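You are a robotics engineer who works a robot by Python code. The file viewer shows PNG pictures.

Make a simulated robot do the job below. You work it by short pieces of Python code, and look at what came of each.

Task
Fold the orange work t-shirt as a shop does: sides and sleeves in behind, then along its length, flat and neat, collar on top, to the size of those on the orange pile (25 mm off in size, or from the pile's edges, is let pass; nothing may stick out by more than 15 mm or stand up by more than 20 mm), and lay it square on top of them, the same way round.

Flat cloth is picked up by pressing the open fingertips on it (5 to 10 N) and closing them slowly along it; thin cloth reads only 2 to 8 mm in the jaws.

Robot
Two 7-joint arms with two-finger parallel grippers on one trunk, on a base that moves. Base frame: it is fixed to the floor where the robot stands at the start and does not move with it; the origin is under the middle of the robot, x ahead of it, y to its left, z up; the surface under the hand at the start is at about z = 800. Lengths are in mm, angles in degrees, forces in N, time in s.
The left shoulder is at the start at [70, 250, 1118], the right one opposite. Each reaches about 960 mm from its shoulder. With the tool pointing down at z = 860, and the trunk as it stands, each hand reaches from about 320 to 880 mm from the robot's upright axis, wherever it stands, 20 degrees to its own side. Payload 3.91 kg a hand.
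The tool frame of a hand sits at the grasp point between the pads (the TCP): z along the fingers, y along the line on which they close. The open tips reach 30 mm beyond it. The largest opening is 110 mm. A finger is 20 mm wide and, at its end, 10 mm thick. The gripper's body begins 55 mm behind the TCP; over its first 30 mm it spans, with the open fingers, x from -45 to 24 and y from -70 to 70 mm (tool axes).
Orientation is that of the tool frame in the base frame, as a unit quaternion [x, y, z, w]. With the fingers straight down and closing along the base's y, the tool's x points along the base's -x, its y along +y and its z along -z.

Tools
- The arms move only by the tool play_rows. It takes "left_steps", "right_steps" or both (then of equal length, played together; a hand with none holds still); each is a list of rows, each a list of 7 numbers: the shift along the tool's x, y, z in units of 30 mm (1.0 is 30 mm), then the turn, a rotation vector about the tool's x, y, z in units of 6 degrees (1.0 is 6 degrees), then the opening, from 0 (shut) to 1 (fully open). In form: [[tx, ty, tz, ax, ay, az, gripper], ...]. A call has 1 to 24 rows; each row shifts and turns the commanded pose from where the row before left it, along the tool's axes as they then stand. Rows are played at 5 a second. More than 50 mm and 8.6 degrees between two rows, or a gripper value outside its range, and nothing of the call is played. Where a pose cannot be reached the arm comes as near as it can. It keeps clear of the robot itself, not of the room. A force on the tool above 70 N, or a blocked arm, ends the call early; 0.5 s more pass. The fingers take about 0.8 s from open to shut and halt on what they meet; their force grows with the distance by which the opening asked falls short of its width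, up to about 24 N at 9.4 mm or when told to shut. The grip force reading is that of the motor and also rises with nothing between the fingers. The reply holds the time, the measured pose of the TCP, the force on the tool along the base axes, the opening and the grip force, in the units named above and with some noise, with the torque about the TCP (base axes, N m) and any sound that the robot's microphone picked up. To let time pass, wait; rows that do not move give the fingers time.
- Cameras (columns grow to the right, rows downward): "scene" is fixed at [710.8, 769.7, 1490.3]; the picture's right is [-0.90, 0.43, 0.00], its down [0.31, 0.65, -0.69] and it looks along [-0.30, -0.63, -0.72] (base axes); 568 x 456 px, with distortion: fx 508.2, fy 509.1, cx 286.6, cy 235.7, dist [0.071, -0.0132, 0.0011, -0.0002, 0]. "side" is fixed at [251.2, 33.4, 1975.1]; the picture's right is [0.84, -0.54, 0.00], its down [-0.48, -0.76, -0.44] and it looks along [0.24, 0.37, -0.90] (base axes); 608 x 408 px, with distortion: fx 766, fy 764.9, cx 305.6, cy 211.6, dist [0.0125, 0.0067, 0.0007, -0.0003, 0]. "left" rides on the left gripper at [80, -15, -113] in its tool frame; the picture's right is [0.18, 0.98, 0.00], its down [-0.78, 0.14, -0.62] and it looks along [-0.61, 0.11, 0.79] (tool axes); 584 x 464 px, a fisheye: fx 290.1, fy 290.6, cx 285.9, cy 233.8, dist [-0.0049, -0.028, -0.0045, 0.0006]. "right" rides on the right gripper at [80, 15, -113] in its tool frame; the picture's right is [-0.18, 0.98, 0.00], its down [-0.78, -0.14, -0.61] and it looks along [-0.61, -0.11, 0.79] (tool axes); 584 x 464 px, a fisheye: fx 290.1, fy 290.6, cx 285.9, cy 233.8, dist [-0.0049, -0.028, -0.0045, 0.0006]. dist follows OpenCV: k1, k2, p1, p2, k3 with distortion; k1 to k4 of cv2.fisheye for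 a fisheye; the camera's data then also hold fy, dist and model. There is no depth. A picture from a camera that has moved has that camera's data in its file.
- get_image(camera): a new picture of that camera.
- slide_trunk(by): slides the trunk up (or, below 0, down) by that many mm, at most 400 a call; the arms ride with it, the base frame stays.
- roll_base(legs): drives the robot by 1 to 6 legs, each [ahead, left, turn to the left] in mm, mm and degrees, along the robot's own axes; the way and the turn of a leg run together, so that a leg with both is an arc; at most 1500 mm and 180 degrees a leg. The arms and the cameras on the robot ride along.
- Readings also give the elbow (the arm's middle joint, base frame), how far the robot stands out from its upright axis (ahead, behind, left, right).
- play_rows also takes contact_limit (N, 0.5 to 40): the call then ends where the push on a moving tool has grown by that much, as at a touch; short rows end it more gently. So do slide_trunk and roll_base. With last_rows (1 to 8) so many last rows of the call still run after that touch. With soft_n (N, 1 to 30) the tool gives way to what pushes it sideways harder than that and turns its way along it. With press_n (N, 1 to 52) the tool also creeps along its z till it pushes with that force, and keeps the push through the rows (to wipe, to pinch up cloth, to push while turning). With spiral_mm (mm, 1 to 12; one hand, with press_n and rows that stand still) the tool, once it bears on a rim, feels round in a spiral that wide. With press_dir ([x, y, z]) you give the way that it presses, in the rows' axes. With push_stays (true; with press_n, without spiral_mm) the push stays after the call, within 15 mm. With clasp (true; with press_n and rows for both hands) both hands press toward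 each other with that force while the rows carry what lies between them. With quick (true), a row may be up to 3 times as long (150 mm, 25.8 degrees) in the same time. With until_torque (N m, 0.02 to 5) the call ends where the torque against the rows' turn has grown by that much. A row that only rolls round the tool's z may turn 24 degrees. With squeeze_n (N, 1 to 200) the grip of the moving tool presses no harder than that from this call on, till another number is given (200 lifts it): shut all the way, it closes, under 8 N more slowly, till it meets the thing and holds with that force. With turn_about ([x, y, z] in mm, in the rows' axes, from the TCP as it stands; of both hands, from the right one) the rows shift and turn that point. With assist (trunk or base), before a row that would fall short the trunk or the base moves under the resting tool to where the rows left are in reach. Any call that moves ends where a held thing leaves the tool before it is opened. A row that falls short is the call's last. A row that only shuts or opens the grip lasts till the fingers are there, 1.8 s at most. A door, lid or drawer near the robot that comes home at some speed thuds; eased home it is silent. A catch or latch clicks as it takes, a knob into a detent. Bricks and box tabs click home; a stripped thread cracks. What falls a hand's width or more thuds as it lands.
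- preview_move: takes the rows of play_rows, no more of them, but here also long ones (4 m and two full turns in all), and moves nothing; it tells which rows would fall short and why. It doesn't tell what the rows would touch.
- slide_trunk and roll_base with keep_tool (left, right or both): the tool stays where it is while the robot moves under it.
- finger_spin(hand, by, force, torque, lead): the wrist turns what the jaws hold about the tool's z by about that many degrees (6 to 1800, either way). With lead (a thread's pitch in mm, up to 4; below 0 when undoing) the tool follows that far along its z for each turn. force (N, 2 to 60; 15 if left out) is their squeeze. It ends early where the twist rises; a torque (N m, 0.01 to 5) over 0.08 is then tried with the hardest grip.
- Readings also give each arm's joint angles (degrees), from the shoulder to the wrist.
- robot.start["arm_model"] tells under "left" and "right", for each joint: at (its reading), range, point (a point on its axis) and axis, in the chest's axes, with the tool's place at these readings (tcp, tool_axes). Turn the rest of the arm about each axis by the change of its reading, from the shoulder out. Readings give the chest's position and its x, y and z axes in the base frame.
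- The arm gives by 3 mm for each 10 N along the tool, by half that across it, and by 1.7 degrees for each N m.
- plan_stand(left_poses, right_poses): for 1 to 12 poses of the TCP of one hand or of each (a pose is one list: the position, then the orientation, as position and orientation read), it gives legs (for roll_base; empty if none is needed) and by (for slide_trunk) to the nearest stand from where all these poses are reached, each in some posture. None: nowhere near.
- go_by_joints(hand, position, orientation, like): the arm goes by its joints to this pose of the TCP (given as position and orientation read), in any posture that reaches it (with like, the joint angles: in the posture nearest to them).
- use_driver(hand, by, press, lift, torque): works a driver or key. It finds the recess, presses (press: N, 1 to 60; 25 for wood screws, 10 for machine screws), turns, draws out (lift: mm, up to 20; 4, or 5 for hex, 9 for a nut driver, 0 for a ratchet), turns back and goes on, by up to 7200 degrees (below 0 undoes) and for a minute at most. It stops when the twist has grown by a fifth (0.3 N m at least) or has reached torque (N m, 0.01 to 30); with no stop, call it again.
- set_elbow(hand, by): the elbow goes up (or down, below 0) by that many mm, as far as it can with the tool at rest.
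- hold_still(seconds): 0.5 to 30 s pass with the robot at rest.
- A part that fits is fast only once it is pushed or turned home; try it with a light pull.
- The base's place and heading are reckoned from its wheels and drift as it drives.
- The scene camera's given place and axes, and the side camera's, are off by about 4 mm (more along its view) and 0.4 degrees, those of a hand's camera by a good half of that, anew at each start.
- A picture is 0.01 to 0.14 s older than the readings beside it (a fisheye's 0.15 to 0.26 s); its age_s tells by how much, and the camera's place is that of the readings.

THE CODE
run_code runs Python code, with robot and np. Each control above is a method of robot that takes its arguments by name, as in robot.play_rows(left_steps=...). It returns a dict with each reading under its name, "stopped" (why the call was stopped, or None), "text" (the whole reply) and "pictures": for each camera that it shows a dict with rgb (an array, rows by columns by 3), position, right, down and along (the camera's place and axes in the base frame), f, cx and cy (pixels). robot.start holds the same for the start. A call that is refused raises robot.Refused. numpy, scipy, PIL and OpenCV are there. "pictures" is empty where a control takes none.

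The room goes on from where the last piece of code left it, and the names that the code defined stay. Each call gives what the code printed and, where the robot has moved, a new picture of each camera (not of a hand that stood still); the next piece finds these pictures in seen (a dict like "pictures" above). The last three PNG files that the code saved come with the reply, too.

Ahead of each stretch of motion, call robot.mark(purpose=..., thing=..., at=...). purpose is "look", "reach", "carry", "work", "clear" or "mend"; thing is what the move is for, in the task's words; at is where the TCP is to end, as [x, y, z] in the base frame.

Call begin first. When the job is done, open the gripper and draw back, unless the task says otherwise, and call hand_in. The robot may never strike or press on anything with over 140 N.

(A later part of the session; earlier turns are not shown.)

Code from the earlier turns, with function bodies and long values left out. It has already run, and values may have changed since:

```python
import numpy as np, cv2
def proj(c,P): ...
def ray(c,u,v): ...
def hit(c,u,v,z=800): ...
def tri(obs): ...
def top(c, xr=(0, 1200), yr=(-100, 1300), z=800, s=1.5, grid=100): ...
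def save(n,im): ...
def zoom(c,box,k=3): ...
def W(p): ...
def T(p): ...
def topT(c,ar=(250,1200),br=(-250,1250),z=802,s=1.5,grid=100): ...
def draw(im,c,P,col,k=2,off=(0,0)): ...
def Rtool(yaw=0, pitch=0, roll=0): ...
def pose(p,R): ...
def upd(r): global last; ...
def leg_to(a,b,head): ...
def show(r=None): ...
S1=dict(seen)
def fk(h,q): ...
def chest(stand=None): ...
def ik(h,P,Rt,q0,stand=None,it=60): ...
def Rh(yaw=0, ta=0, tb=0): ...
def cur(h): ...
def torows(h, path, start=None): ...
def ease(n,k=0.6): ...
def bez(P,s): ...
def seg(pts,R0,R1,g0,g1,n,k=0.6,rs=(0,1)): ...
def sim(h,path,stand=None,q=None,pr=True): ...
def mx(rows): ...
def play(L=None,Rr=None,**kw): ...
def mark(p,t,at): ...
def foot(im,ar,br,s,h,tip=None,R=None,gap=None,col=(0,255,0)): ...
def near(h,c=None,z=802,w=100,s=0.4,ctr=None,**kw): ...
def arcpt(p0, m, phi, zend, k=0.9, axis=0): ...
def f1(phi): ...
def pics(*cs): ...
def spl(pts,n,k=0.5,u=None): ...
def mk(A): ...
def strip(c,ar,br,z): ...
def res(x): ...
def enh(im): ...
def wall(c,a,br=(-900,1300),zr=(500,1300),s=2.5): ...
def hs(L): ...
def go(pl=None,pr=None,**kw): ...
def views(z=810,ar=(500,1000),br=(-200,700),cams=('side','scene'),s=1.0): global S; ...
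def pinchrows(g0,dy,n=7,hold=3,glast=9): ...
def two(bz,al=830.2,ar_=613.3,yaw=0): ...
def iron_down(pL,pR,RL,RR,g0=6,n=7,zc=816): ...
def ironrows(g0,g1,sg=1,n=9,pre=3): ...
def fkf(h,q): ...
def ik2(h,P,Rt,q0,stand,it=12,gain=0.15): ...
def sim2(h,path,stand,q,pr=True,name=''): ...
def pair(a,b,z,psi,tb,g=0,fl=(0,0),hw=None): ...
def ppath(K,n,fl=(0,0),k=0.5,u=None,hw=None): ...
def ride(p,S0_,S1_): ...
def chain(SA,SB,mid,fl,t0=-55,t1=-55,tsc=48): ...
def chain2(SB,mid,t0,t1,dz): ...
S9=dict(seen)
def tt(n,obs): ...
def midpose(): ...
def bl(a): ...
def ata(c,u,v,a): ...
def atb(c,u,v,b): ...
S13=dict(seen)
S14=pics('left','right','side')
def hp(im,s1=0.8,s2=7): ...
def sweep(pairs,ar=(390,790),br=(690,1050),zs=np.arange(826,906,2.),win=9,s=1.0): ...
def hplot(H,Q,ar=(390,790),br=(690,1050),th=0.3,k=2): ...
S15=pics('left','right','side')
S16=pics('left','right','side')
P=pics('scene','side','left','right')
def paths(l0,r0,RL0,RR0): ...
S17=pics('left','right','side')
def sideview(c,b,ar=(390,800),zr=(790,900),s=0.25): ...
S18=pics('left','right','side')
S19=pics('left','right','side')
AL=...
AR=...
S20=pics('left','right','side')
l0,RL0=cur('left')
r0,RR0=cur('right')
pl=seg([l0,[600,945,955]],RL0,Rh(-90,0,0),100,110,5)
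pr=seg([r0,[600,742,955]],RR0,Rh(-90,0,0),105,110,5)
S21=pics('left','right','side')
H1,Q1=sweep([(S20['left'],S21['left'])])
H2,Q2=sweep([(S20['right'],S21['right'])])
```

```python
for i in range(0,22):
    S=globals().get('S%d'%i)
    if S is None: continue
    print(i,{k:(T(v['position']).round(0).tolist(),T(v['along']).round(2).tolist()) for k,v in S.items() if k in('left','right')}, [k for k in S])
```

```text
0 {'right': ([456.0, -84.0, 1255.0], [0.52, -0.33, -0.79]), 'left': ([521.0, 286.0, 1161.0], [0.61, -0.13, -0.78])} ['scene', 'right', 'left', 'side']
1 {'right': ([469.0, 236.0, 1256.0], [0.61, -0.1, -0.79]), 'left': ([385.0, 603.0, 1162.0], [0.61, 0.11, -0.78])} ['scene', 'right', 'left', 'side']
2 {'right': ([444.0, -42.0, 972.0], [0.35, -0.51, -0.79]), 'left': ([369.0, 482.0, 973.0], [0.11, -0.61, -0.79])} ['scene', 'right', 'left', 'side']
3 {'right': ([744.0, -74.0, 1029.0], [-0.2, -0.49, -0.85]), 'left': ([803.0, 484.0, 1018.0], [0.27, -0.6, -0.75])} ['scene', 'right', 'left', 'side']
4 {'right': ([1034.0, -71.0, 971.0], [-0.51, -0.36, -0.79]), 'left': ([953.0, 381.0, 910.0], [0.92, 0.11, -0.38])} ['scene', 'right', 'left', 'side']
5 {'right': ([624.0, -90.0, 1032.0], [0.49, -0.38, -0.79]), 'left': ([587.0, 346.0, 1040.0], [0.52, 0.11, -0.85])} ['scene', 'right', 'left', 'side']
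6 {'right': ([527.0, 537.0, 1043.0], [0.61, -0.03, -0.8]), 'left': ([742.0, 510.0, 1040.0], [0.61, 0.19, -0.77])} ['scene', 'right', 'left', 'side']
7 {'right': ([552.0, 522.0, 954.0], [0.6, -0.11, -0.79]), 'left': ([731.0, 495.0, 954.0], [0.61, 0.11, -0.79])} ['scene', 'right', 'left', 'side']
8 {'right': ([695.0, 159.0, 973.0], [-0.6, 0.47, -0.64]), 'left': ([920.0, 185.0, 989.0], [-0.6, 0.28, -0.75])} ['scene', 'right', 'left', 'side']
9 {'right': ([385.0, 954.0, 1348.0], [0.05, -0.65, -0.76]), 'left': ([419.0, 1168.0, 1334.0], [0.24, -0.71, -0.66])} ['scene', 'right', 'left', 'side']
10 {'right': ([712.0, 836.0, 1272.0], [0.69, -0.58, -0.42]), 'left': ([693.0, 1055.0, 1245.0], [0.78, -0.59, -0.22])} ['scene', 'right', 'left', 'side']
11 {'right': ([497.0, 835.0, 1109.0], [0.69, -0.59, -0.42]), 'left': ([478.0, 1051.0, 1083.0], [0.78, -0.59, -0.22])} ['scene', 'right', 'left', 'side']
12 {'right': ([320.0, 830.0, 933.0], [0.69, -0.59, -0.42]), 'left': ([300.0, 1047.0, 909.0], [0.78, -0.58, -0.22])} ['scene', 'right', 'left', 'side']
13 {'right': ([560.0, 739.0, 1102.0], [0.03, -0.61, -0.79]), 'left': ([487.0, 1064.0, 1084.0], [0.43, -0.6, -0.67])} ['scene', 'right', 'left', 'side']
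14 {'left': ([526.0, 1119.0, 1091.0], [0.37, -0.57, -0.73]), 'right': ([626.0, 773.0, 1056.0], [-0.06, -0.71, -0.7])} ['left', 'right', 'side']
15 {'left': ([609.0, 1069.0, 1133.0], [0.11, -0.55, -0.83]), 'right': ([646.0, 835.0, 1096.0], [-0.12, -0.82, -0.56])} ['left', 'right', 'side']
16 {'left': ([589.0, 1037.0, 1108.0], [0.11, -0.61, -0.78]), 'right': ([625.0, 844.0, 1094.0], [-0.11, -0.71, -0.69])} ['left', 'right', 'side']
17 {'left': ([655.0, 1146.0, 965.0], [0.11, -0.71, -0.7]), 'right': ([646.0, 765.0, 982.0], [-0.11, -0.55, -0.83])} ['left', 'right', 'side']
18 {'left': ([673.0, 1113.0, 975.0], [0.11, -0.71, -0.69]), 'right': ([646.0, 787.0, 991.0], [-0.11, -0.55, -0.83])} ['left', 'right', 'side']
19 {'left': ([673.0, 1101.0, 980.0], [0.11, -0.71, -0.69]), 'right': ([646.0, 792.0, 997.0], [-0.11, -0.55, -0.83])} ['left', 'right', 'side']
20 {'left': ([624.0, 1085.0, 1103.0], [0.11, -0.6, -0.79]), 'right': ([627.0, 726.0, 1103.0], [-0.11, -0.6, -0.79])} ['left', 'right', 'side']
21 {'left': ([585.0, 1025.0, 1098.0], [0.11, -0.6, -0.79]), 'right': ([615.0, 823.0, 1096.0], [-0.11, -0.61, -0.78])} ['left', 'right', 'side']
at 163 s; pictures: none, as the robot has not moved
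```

```python
save('a.png',hs([topT(c,(370,830),(660,1080),834,0.7,50) for c in (S9['right'],S9['left'],S1['side'])]))
save('b.png',hs([cv2.resize(S9['right']['rgb'],None,fx=1.6,fy=1.6,interpolation=cv2.INTER_CUBIC),cv2.resize(S9['left']['rgb'],None,fx=1.6,fy=1.6,interpolation=cv2.INTER_CUBIC)]))
save('c.png',np.vstack([hs([zoom(S[ 'side'],(0,0,160,200),4) for S in (S1,S16,S21)])]))
```

```text
at 163 s; pictures: a.png, b.png, c.png
```

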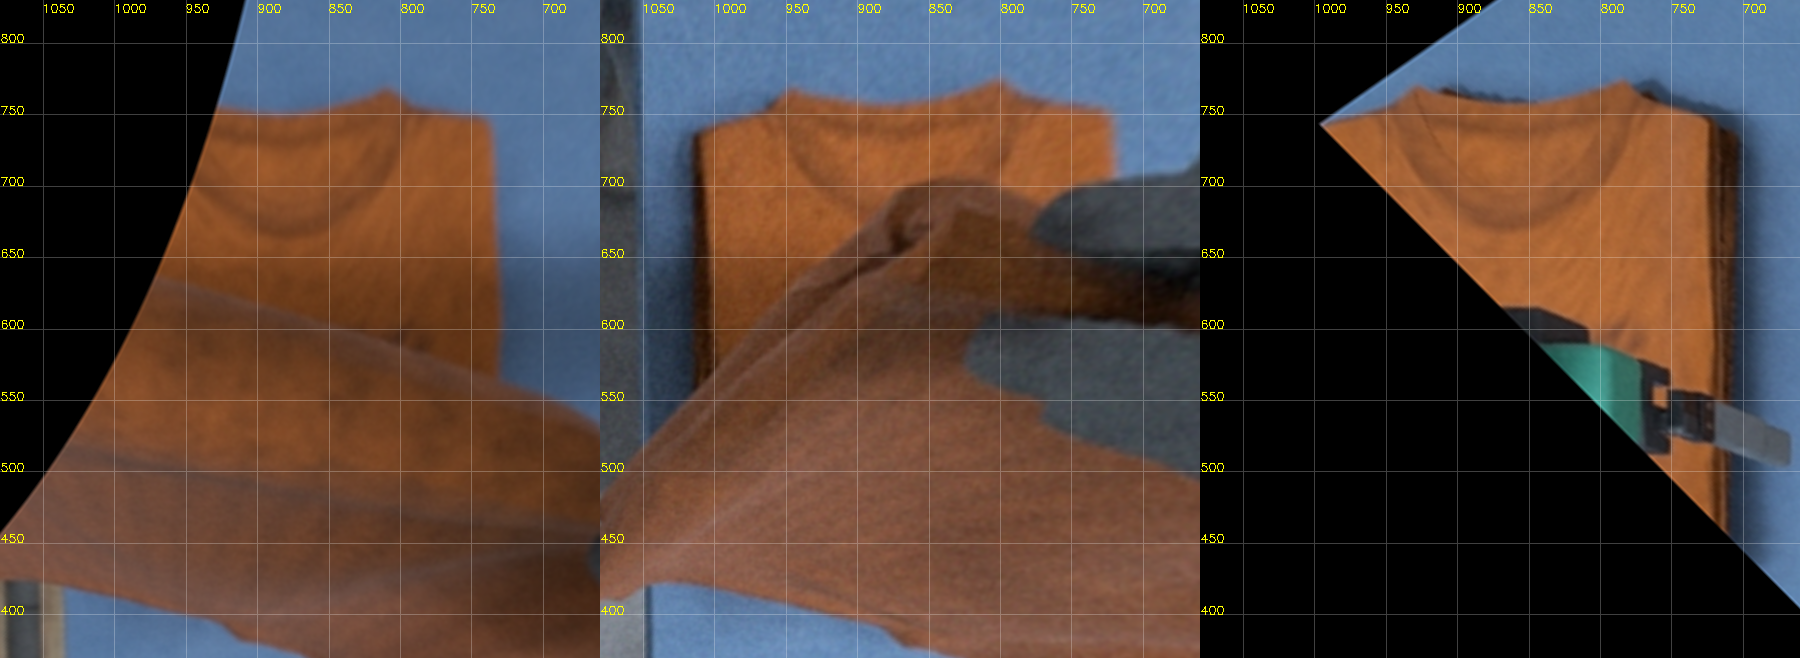

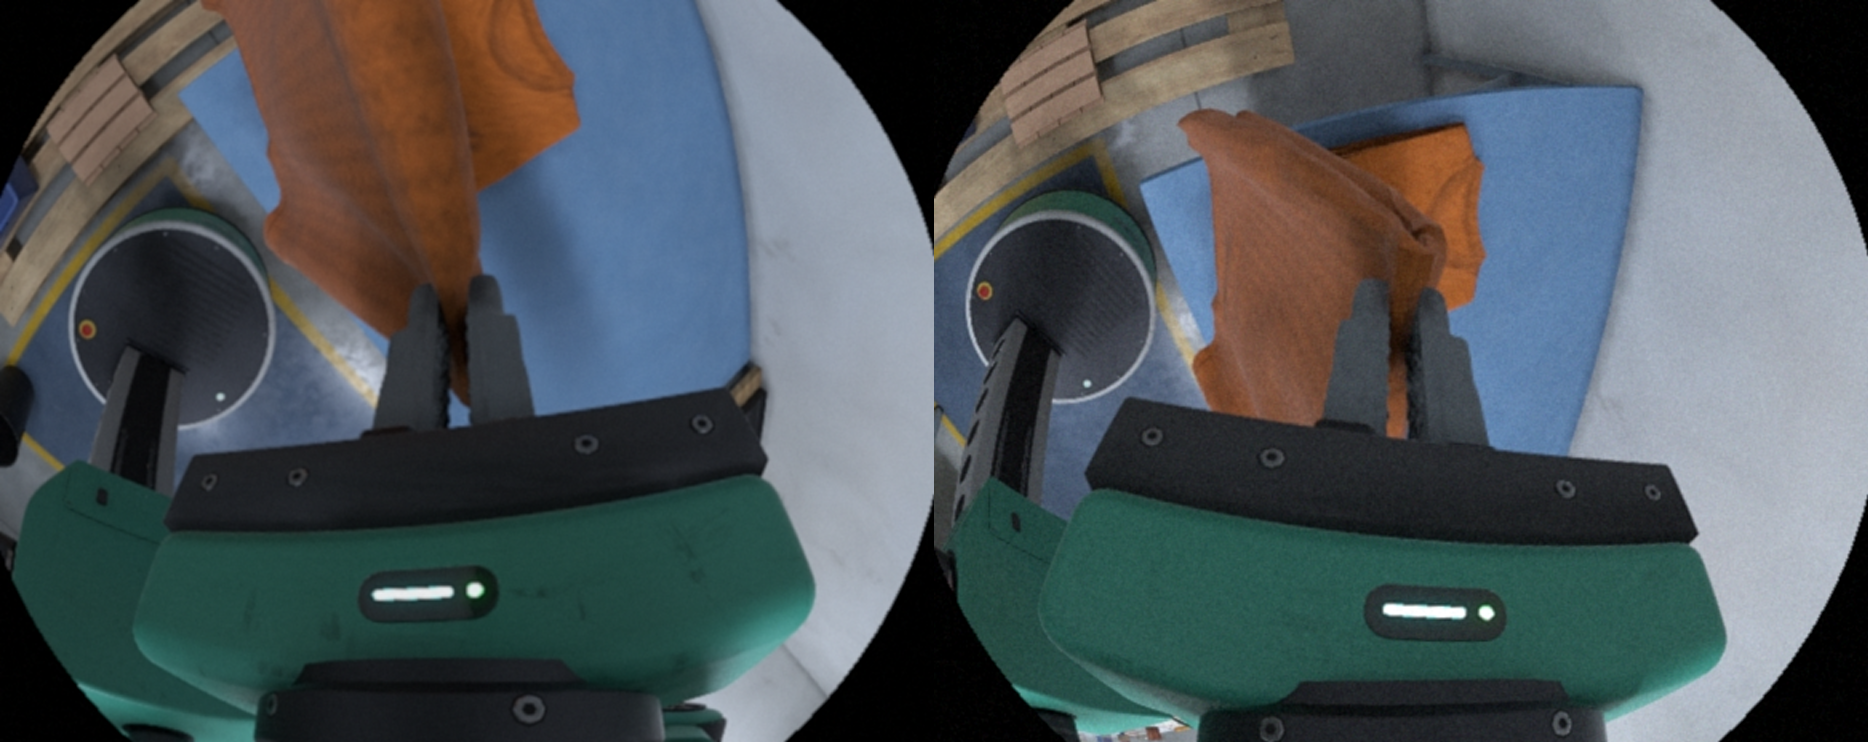

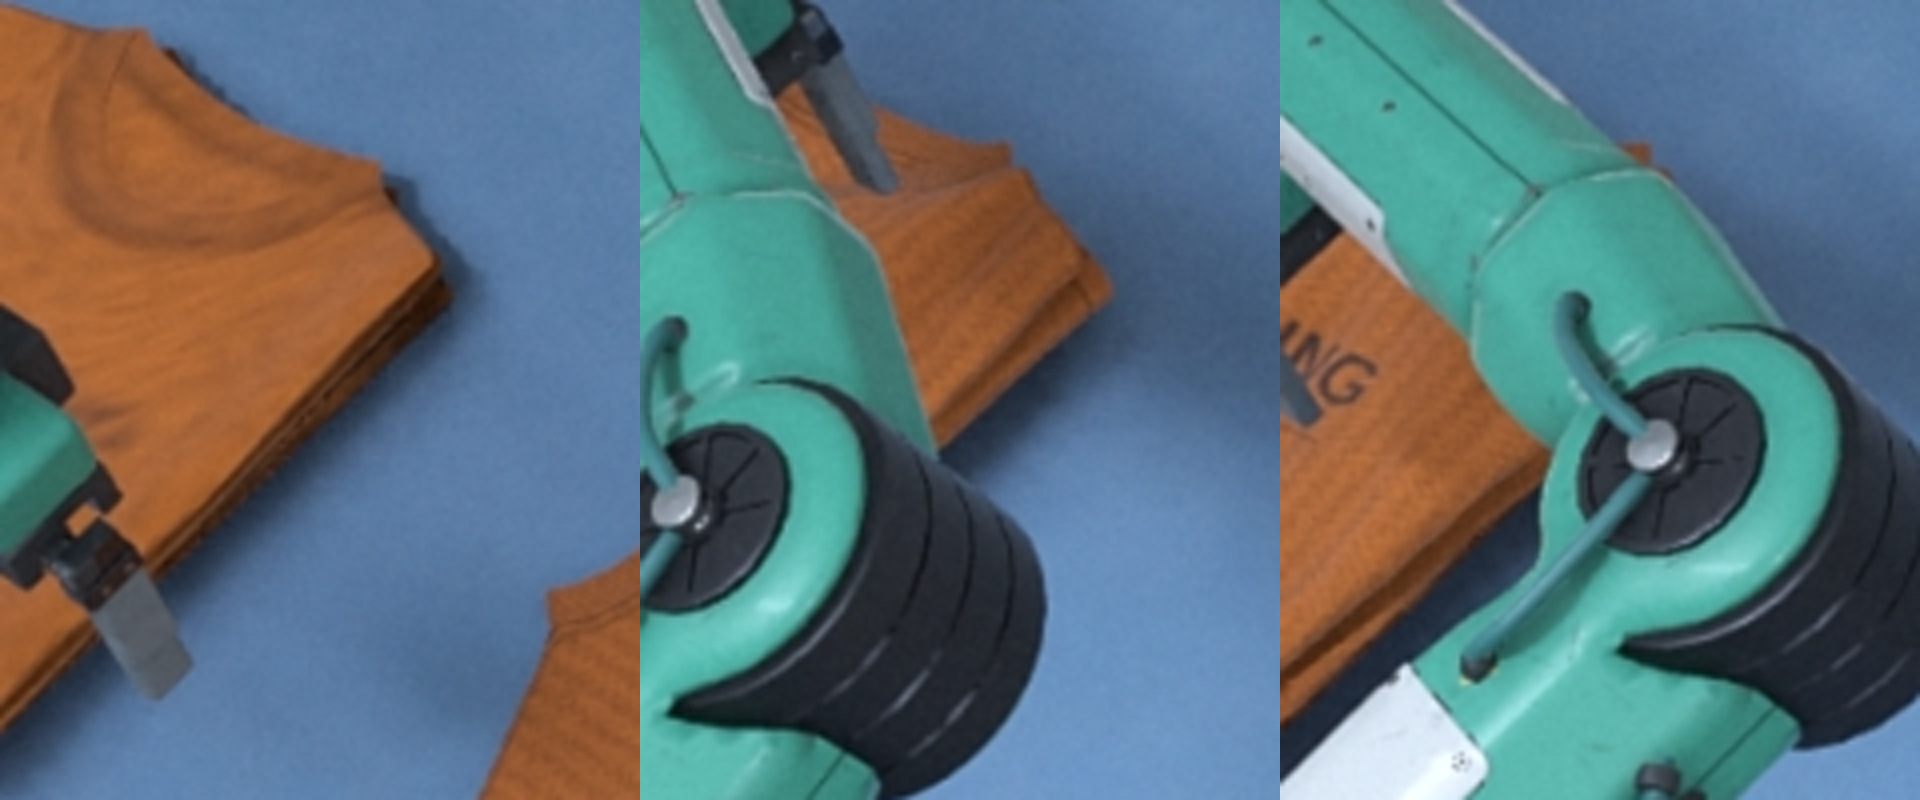

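```python
g=lambda z:(255*(z/255.)**0.7).astype(np.uint8)
save('a.png',np.vstack([hs([g(zoom(S['side'],(40,20,135,125),6.5)) for S in (S1,S9,S13)]),hs([g(zoom(S['side'],(40,20,135,125),6.5)) for S in (S14,S15,P)])]))
save('b.png',hs([g(zoom(S['side'],(0,90,90,200),6.5)) for S in (S1,S20,S21)]))
```

```text
at 163 s; pictures: a.png, b.png
```

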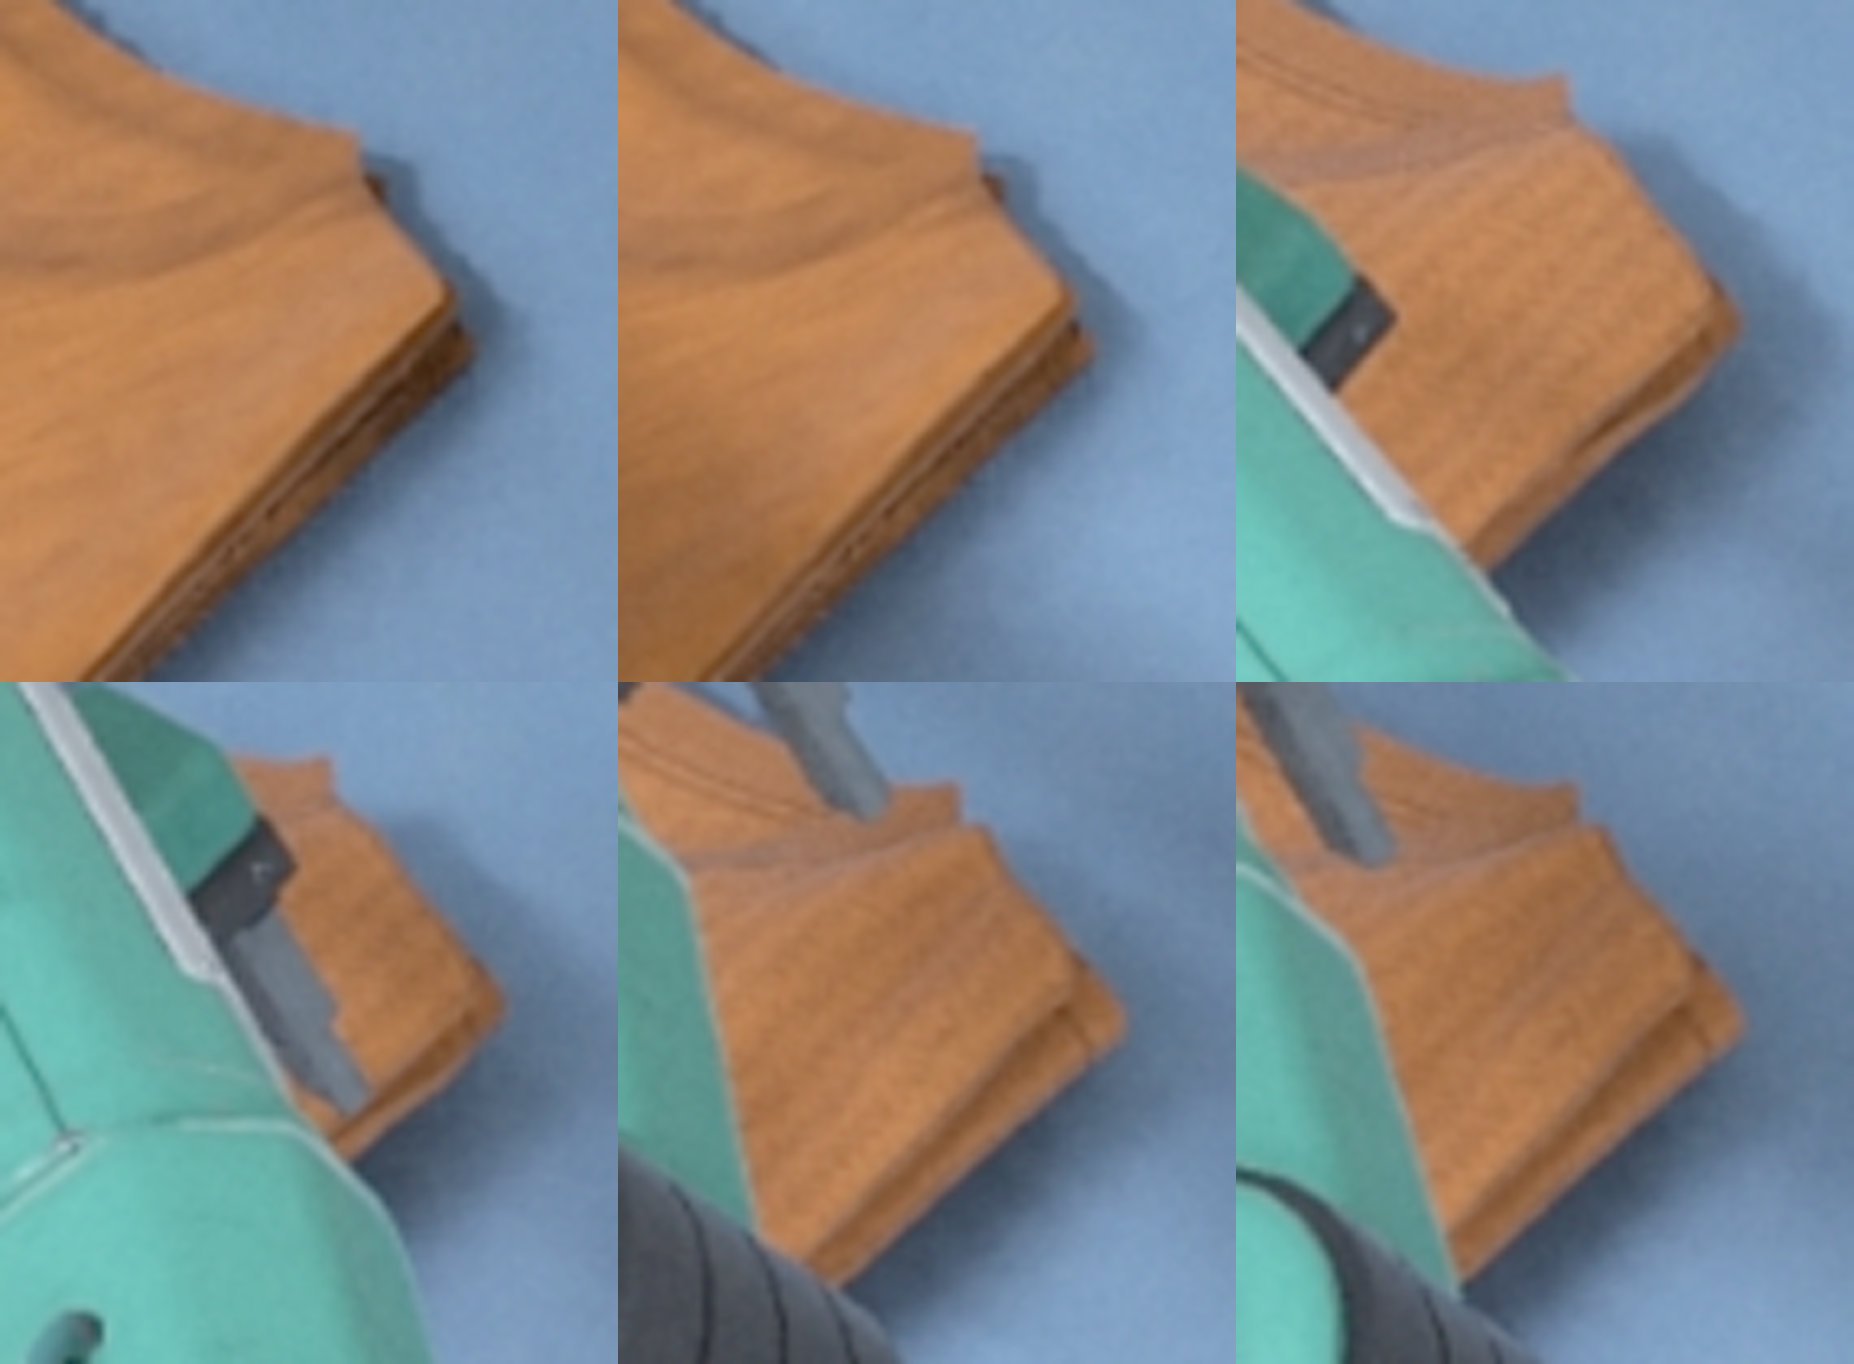

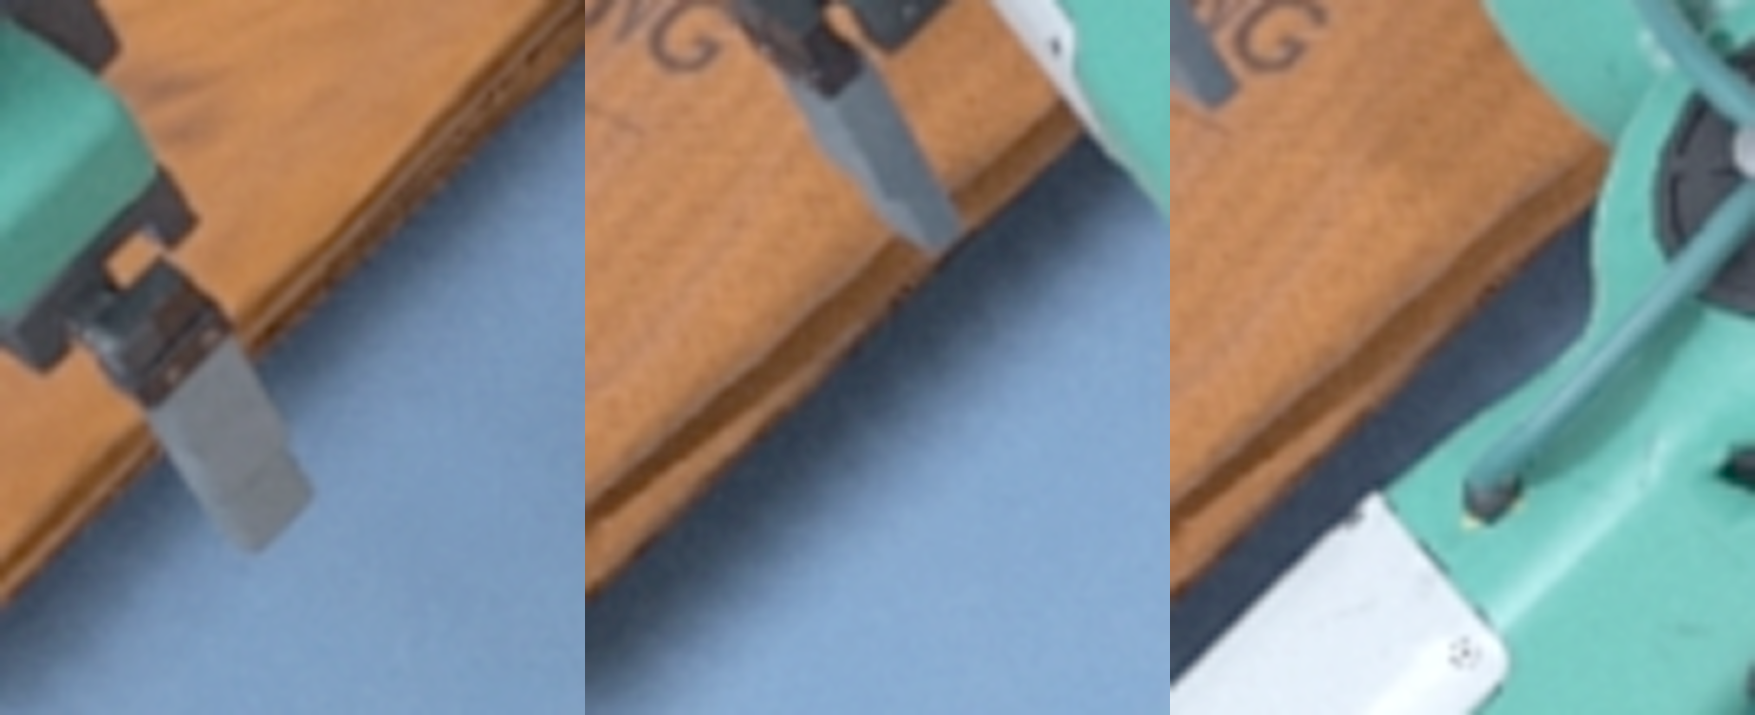

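```python
def fingerpts(tp,R,gap):
    out=[]
    for sy in(-1,1):
        for sx in(-1,1):
            for t in (0,10):
                out.append(W(tp)+R@np.array([sx*10,sy*(gap/2+t),0]))
    return np.array(out)
ims=[]
for S,tp,R,gp in((S17,[630,696.2,834.9],Rh(-90,0,4),105.3),(S19,[630.2,722.8,849.2],Rh(-90,0,4),105.3),(S20,[611.1,647.8,960.1],Rh(-90,0,0),105.3)):
    box=(10,70,100,170);k=7
    im=g(zoom(S['side'],box,k))
    for u,v in proj(S['side'],fingerpts(np.array(tp),R,gp)):
        cv2.circle(im,(int((u+.5-box[0])*k),int((v+.5-box[1])*k)),3,(255,255,0),-1)
    ims.append(im)
save('a.png',hs(ims))
save('b.png',np.vstack([g(zoom(S20['right'],(240,0,460,70),8)),g(zoom(S21['right'],(260,100,480,180),8))]))
```

```text
at 163 s; pictures: a.png, b.png
```

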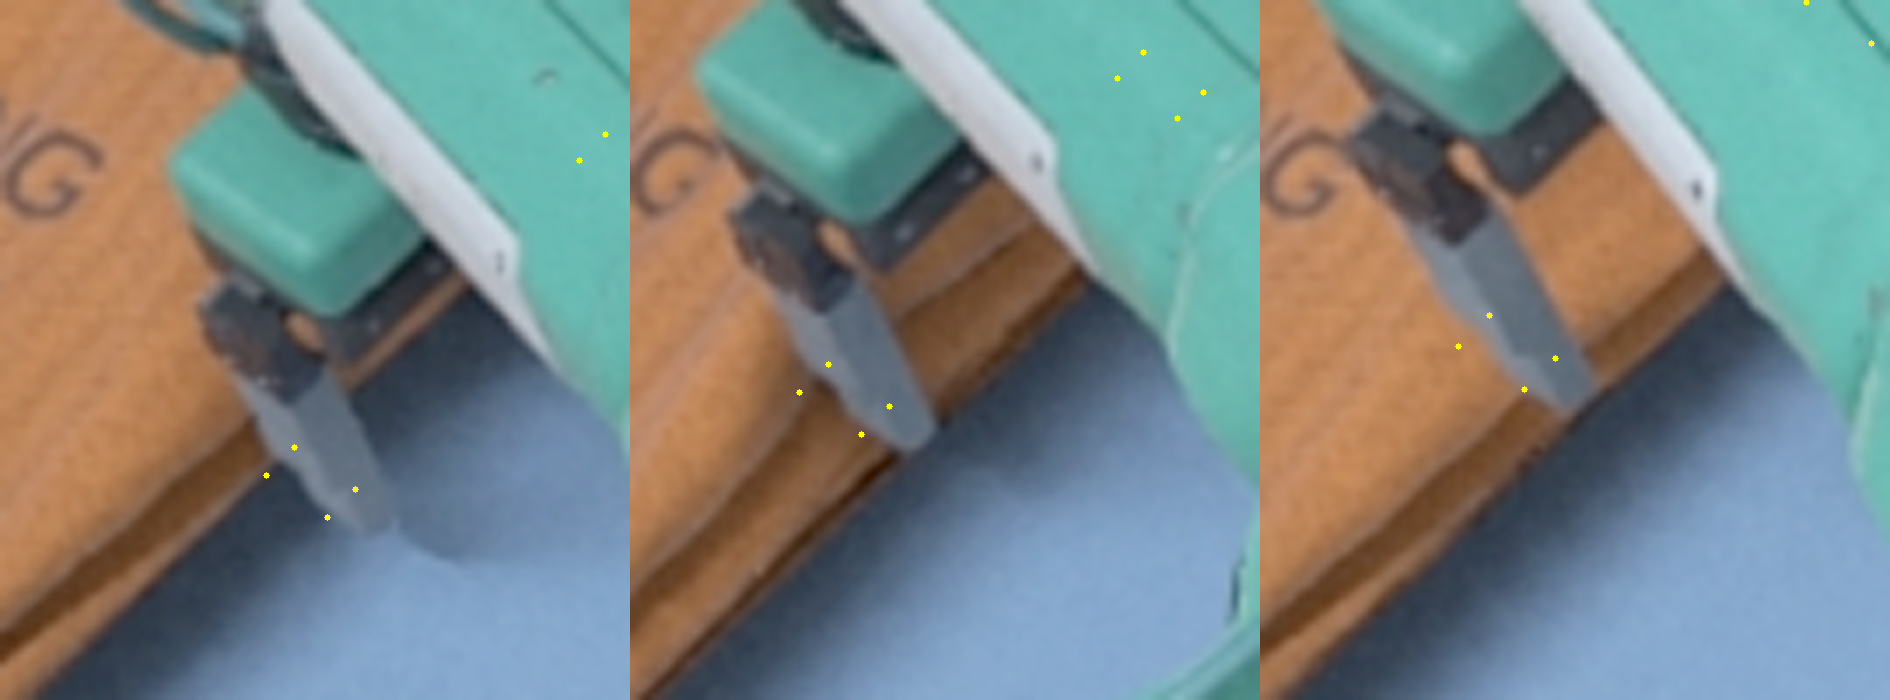

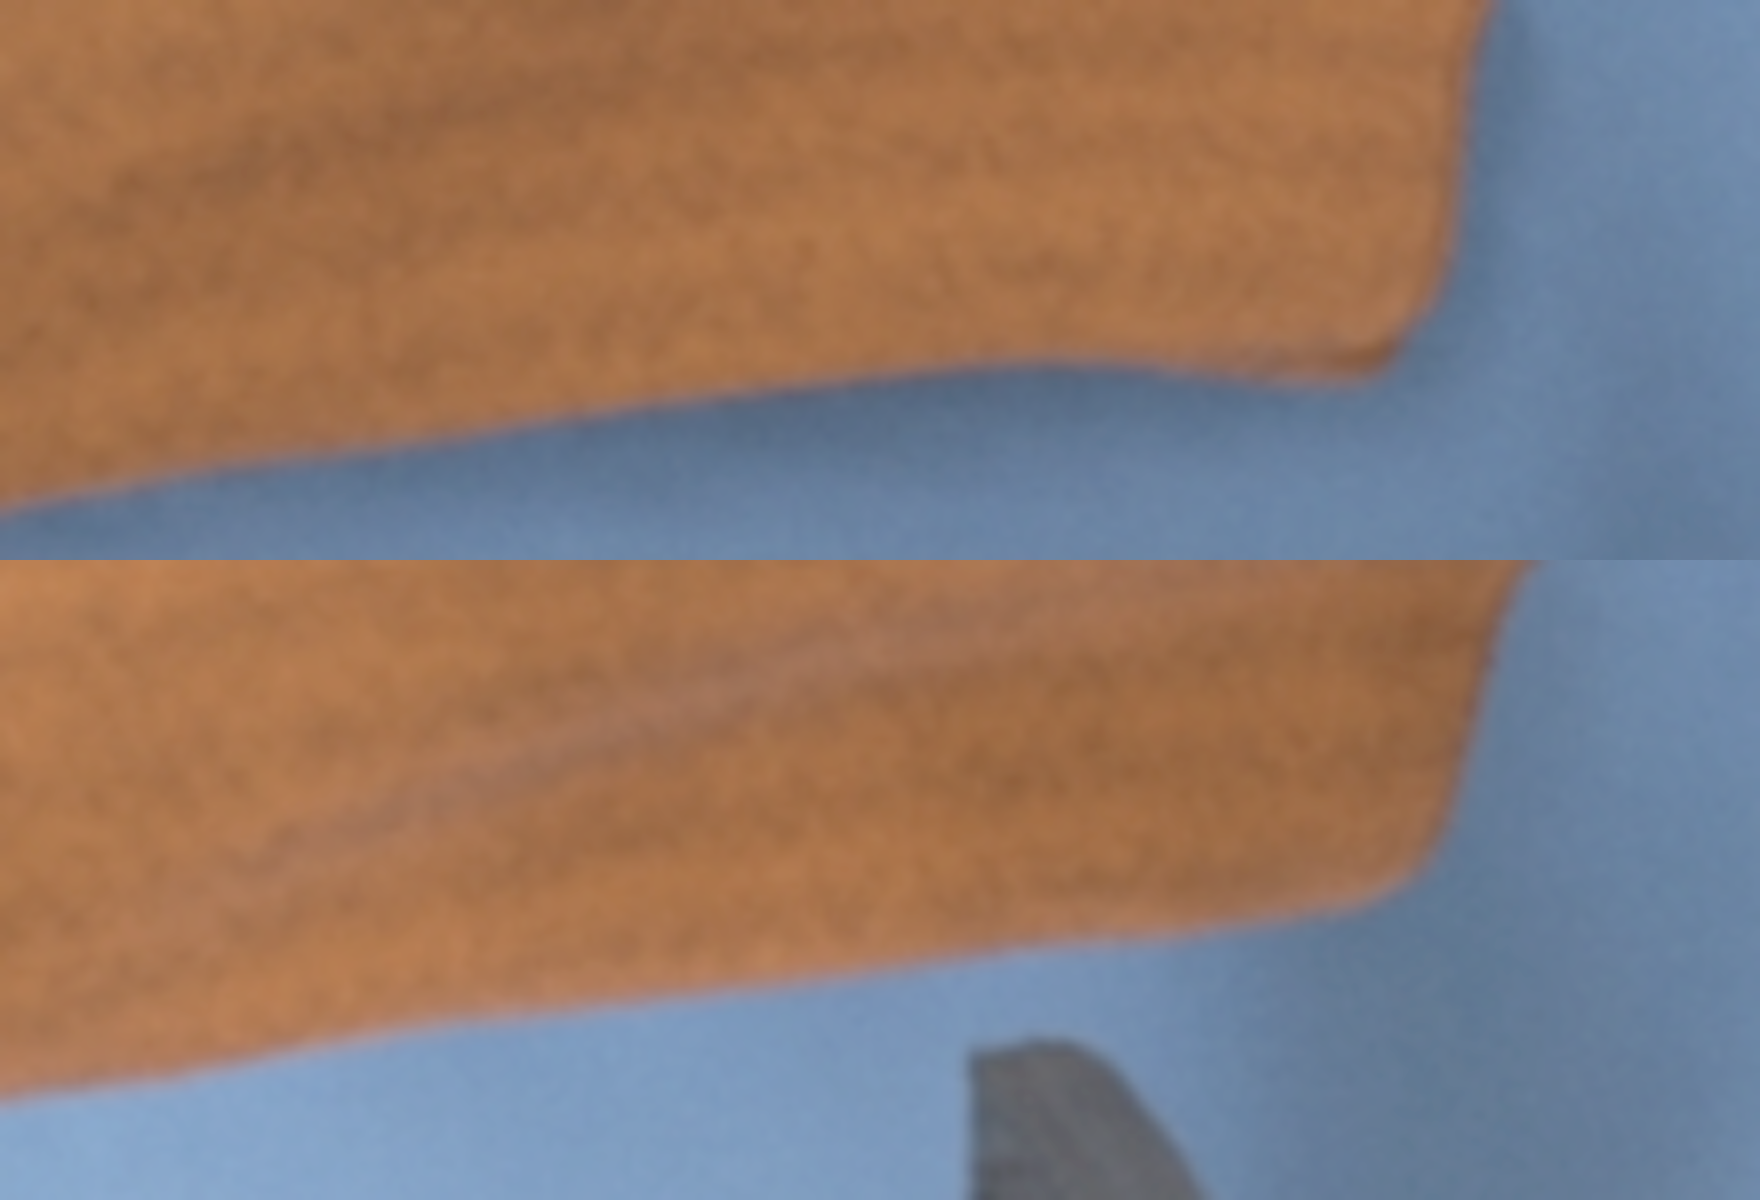

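```python
import copy
def shifted(c,d):
    c=dict(c);c['position']=np.array(c['position'])+W(d)-W([0,0,0]);return c
best=[]
for da in (-4,-2,0,2,4):
    H,Q=sweep([(S21['left'],shifted(S21['right'],[da,-6,0]))],ar=(420,760),br=(770,930),zs=np.arange(846,892,2.))
    best.append((float(np.mean(Q[Q>0])),da));
print(best)
da=max(best)[1]
H3,Q3=sweep([(S21['left'],shifted(S21['right'],[da,-6,0]))],win=7)
H1,Q1=sweep([(S20['left'],S21['left'])],win=6);H2,Q2=sweep([(S20['right'],S21['right'])],win=6)
save('b.png',hs([hplot(H1,Q1),hplot(H3,Q3),hplot(H2,Q2)]))
```

```text
[(0.2840189837970475, -4), (0.31012953757024414, -2), (0.3697191238895762, 0), (0.3677085657826674, 2), (0.31261275233847907, 4)]
at 163 s; pictures: none, as the robot has not moved
```

View b.png

```text
The path b.png is not an absolute path, it should start with `/`. Maybe you meant /b.png?
```

```python
save('h.png',hs([hplot(H1,Q1)[:,:560],hplot(H3,Q3),hplot(H2,Q2)[:,360:]]))
import os;print(os.getcwd())
```

```text
/workdir/runs/start0
at 163 s; pictures: h.png
```

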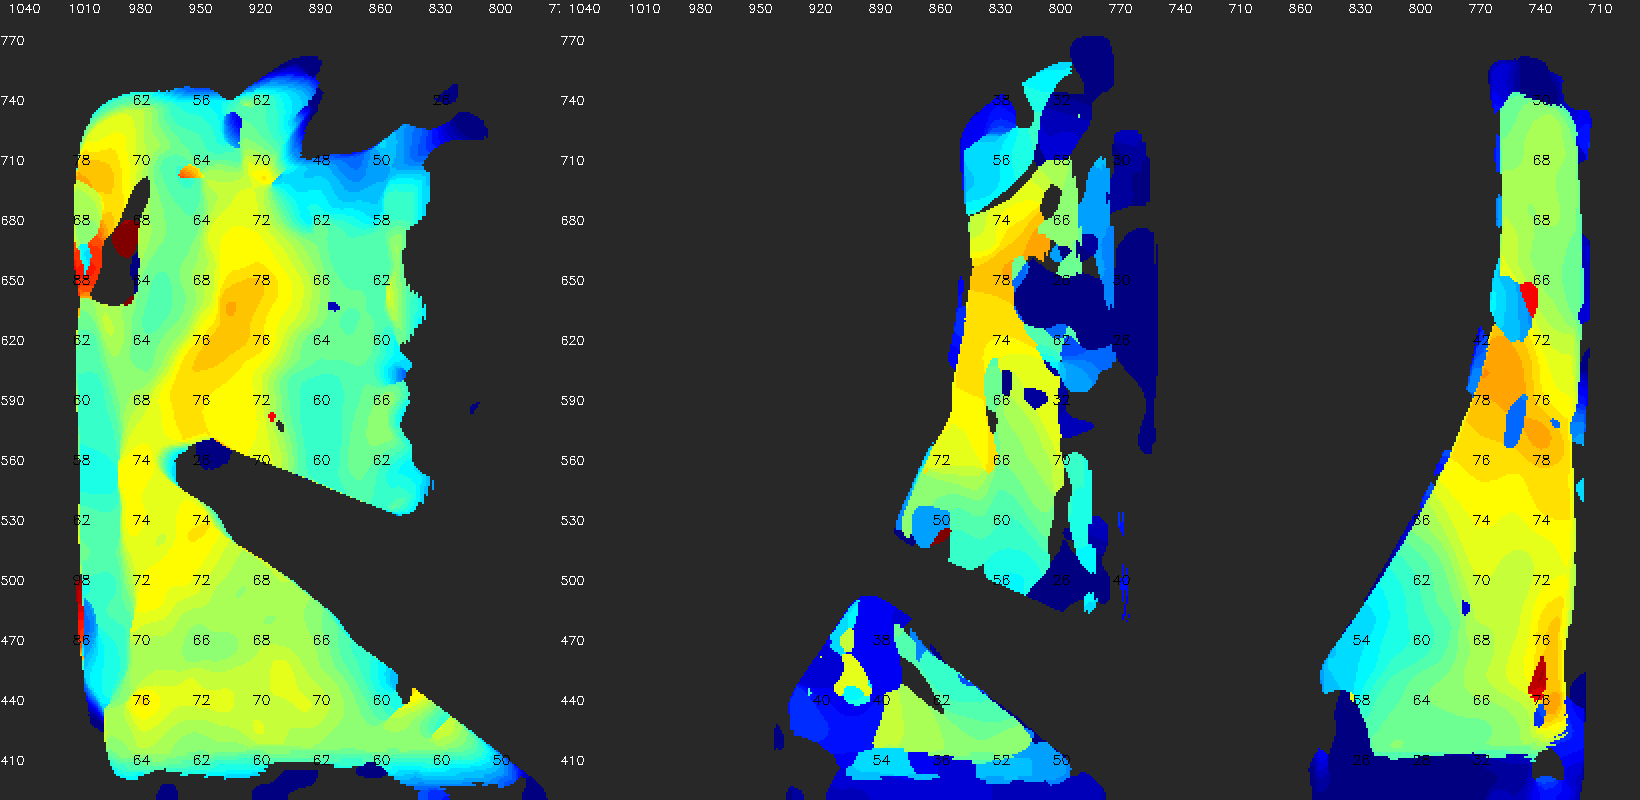

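```python
l0,RL0=cur('left');r0,RR0=cur('right')
RL=Rh(-104,0,0);RR=Rh(-84,0,0)
pl=seg([l0,[614,941,925],[614,941,874]],RL0,RL,110,42,6)
pr=seg([r0,[592,754,925],[592,754,875]],RR0,RR,110,38,6)
mark('work','orange work t-shirt',[614,941,895])
r=go(pl,pr)
if r is not None:
    r=upd(robot.play_rows(left_steps=[[0,0,0,0,0,0,42/110]]*9,right_steps=[[0,0,0,0,0,0,38/110]]*9,press_n=8));show(r)
    print(cur('left')[0],cur('right')[0])
    S22=pics('left','right','side')
    save('a.png',hs([cv2.resize(S22['left']['rgb'],None,fx=1.6,fy=1.6,interpolation=cv2.INTER_CUBIC),cv2.resize(S22['right']['rgb'],None,fx=1.6,fy=1.6,interpolation=cv2.INTER_CUBIC)]))
```

```text
{'left_steps': (np.float64(18.6), np.float64(3.0)), 'right_steps': (np.float64(18.2), np.float64(1.3))}
t 165.2 stopped None
left T [613.5 941.3 904.4] z-axis [-0.01 -0.   -1.  ] y-axis [ 0.97 -0.24 -0.01] F [-0.1 -0.2 -0.4] gap 42.2 gf 0.1 q [95.1, 16.5, -100.2, 74.2, 97.4, -83.0, -65.7] elb [ 309. 1152. 1141.]
right T [591.5 753.9 905.3] z-axis [ 0.  0. -1.] y-axis [0.99 0.1  0.  ] F [ 0.1 -0.4  0. ] gap 37.6 gf 0.0 q [104.1, 30.3, -110.8, 97.4, -79.5, 74.9, -13.7] elb [ 518.  399. 1189.]
base [-14.4 679.9] 18.5 chest z 1109.4
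t 167.5 stopped None
left T [613.7 940.7 885.7] z-axis [-0.01 -0.01 -1.  ] y-axis [ 0.97 -0.24 -0.  ] F [-1.2 -0.4  5.8] gap 42.1 gf 0.1 q [93.4, 16.4, -100.5, 73.9, 96.1, -81.7, -65.7] elb [ 311. 1152. 1129.]
right T [591.7 754.  885.7] z-axis [ 0.    0.01 -1.  ] y-axis [0.99 0.1  0.  ] F [0.7 0.3 3.2] gap 37.4 gf 0.1 q [102.3, 30.0, -111.5, 97.1, -81.1, 73.4, -13.5] elb [ 521.  401. 1179.]
base [-14.4 679.9] 18.5 chest z 1109.5
[613.52742439 940.43985413 855.70119856] [591.69460334 754.13814067 855.70047998]
at 168 s; pictures: scene, right, left, side, a.png
```

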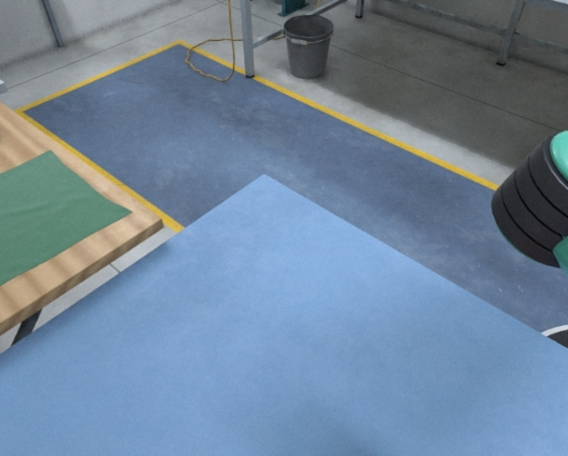

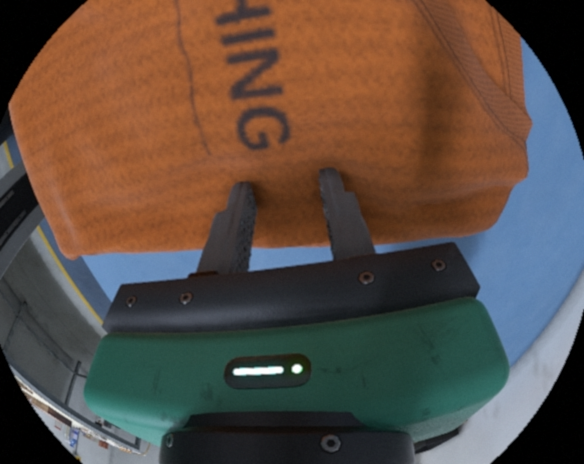

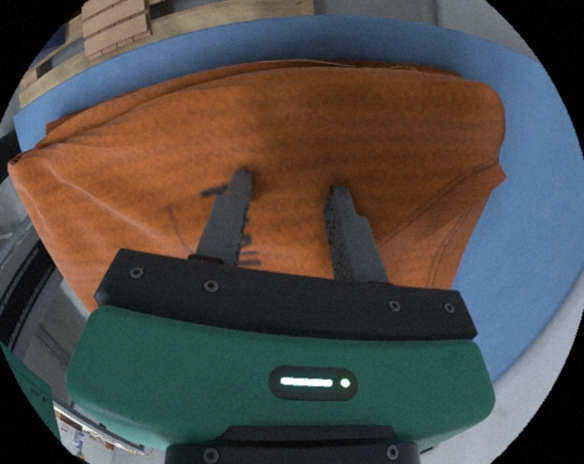

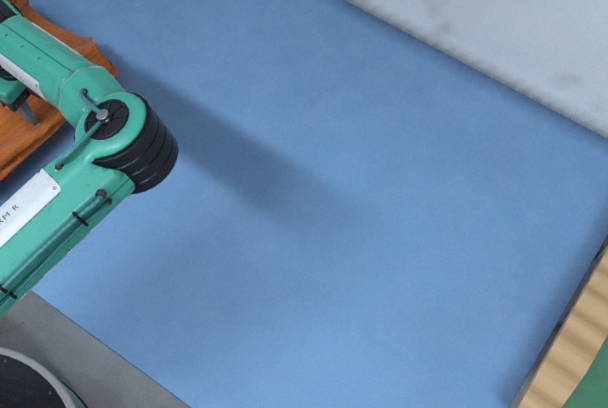

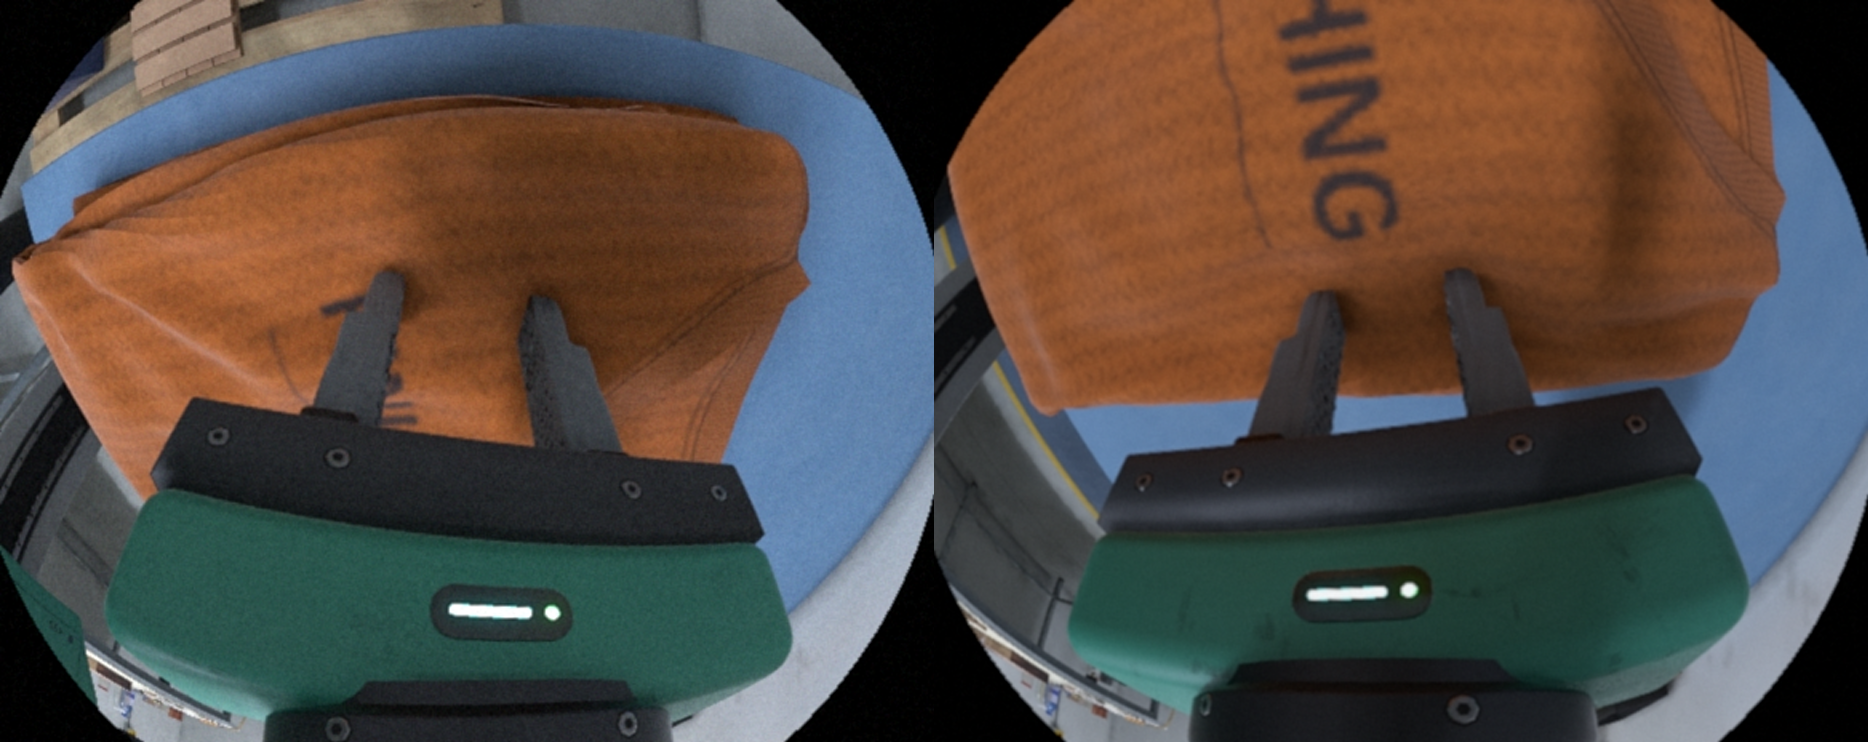

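```python
l0,RL0=cur('left');r0,RR0=cur('right')
mark('clear','orange work t-shirt',[600,935,970])
pl=seg([l0,l0+[0,0,45],[600,935,940]],RL0,Rh(-92,0,0),42,42,5,rs=(0.3,1))
pr=seg([r0,r0+[0,0,45],[596,745,940]],RR0,Rh(-90,0,0),38,38,5,rs=(0.3,1))
pl=[(p,R,42 if i<2 else 42+22*(i-1)) for i,(p,R,_) in enumerate(pl)]
pr=[(p,R,38 if i<2 else 38+22*(i-1)) for i,(p,R,_) in enumerate(pr)]
r=go(pl,pr)
S23=pics('left','right','side')
save('a.png',np.vstack([hs([cv2.resize(S[h]['rgb'][:300],None,fx=1.6,fy=1.6,interpolation=cv2.INTER_CUBIC) for h in('left','right')]) for S in(S21,S23)]))
save('c.png',hs([topT(S23[c],(370,830),(660,1080),862,0.7,50) for c in ('side','left','right')]))
```

```text
{'left_steps': (np.float64(22.7), np.float64(4.5)), 'right_steps': (np.float64(22.5), np.float64(2.2))}
t 169.1 stopped None
left T [599.5 935.1 966.6] z-axis [-0.  0. -1.] y-axis [ 1.   -0.04 -0.  ] F [-0.1  0.1 -0.1] gap 107.7 gf 0.1 q [100.0, 17.8, -98.1, 77.9, 100.1, -87.1, -51.8] elb [ 300. 1158. 1174.]
right T [596.4 745.1 968.2] z-axis [ 0.  0. -1.] y-axis [1. 0. 0.] F [ 0.2 -0.2 -0.4] gap 104.2 gf 0.1 q [108.6, 31.9, -107.8, 97.1, -75.3, 80.5, -9.9] elb [ 510.  386. 1216.]
base [-14.4 679.9] 18.5 chest z 1109.4
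at 169 s; pictures: scene, right, left, side, a.png, c.png
```

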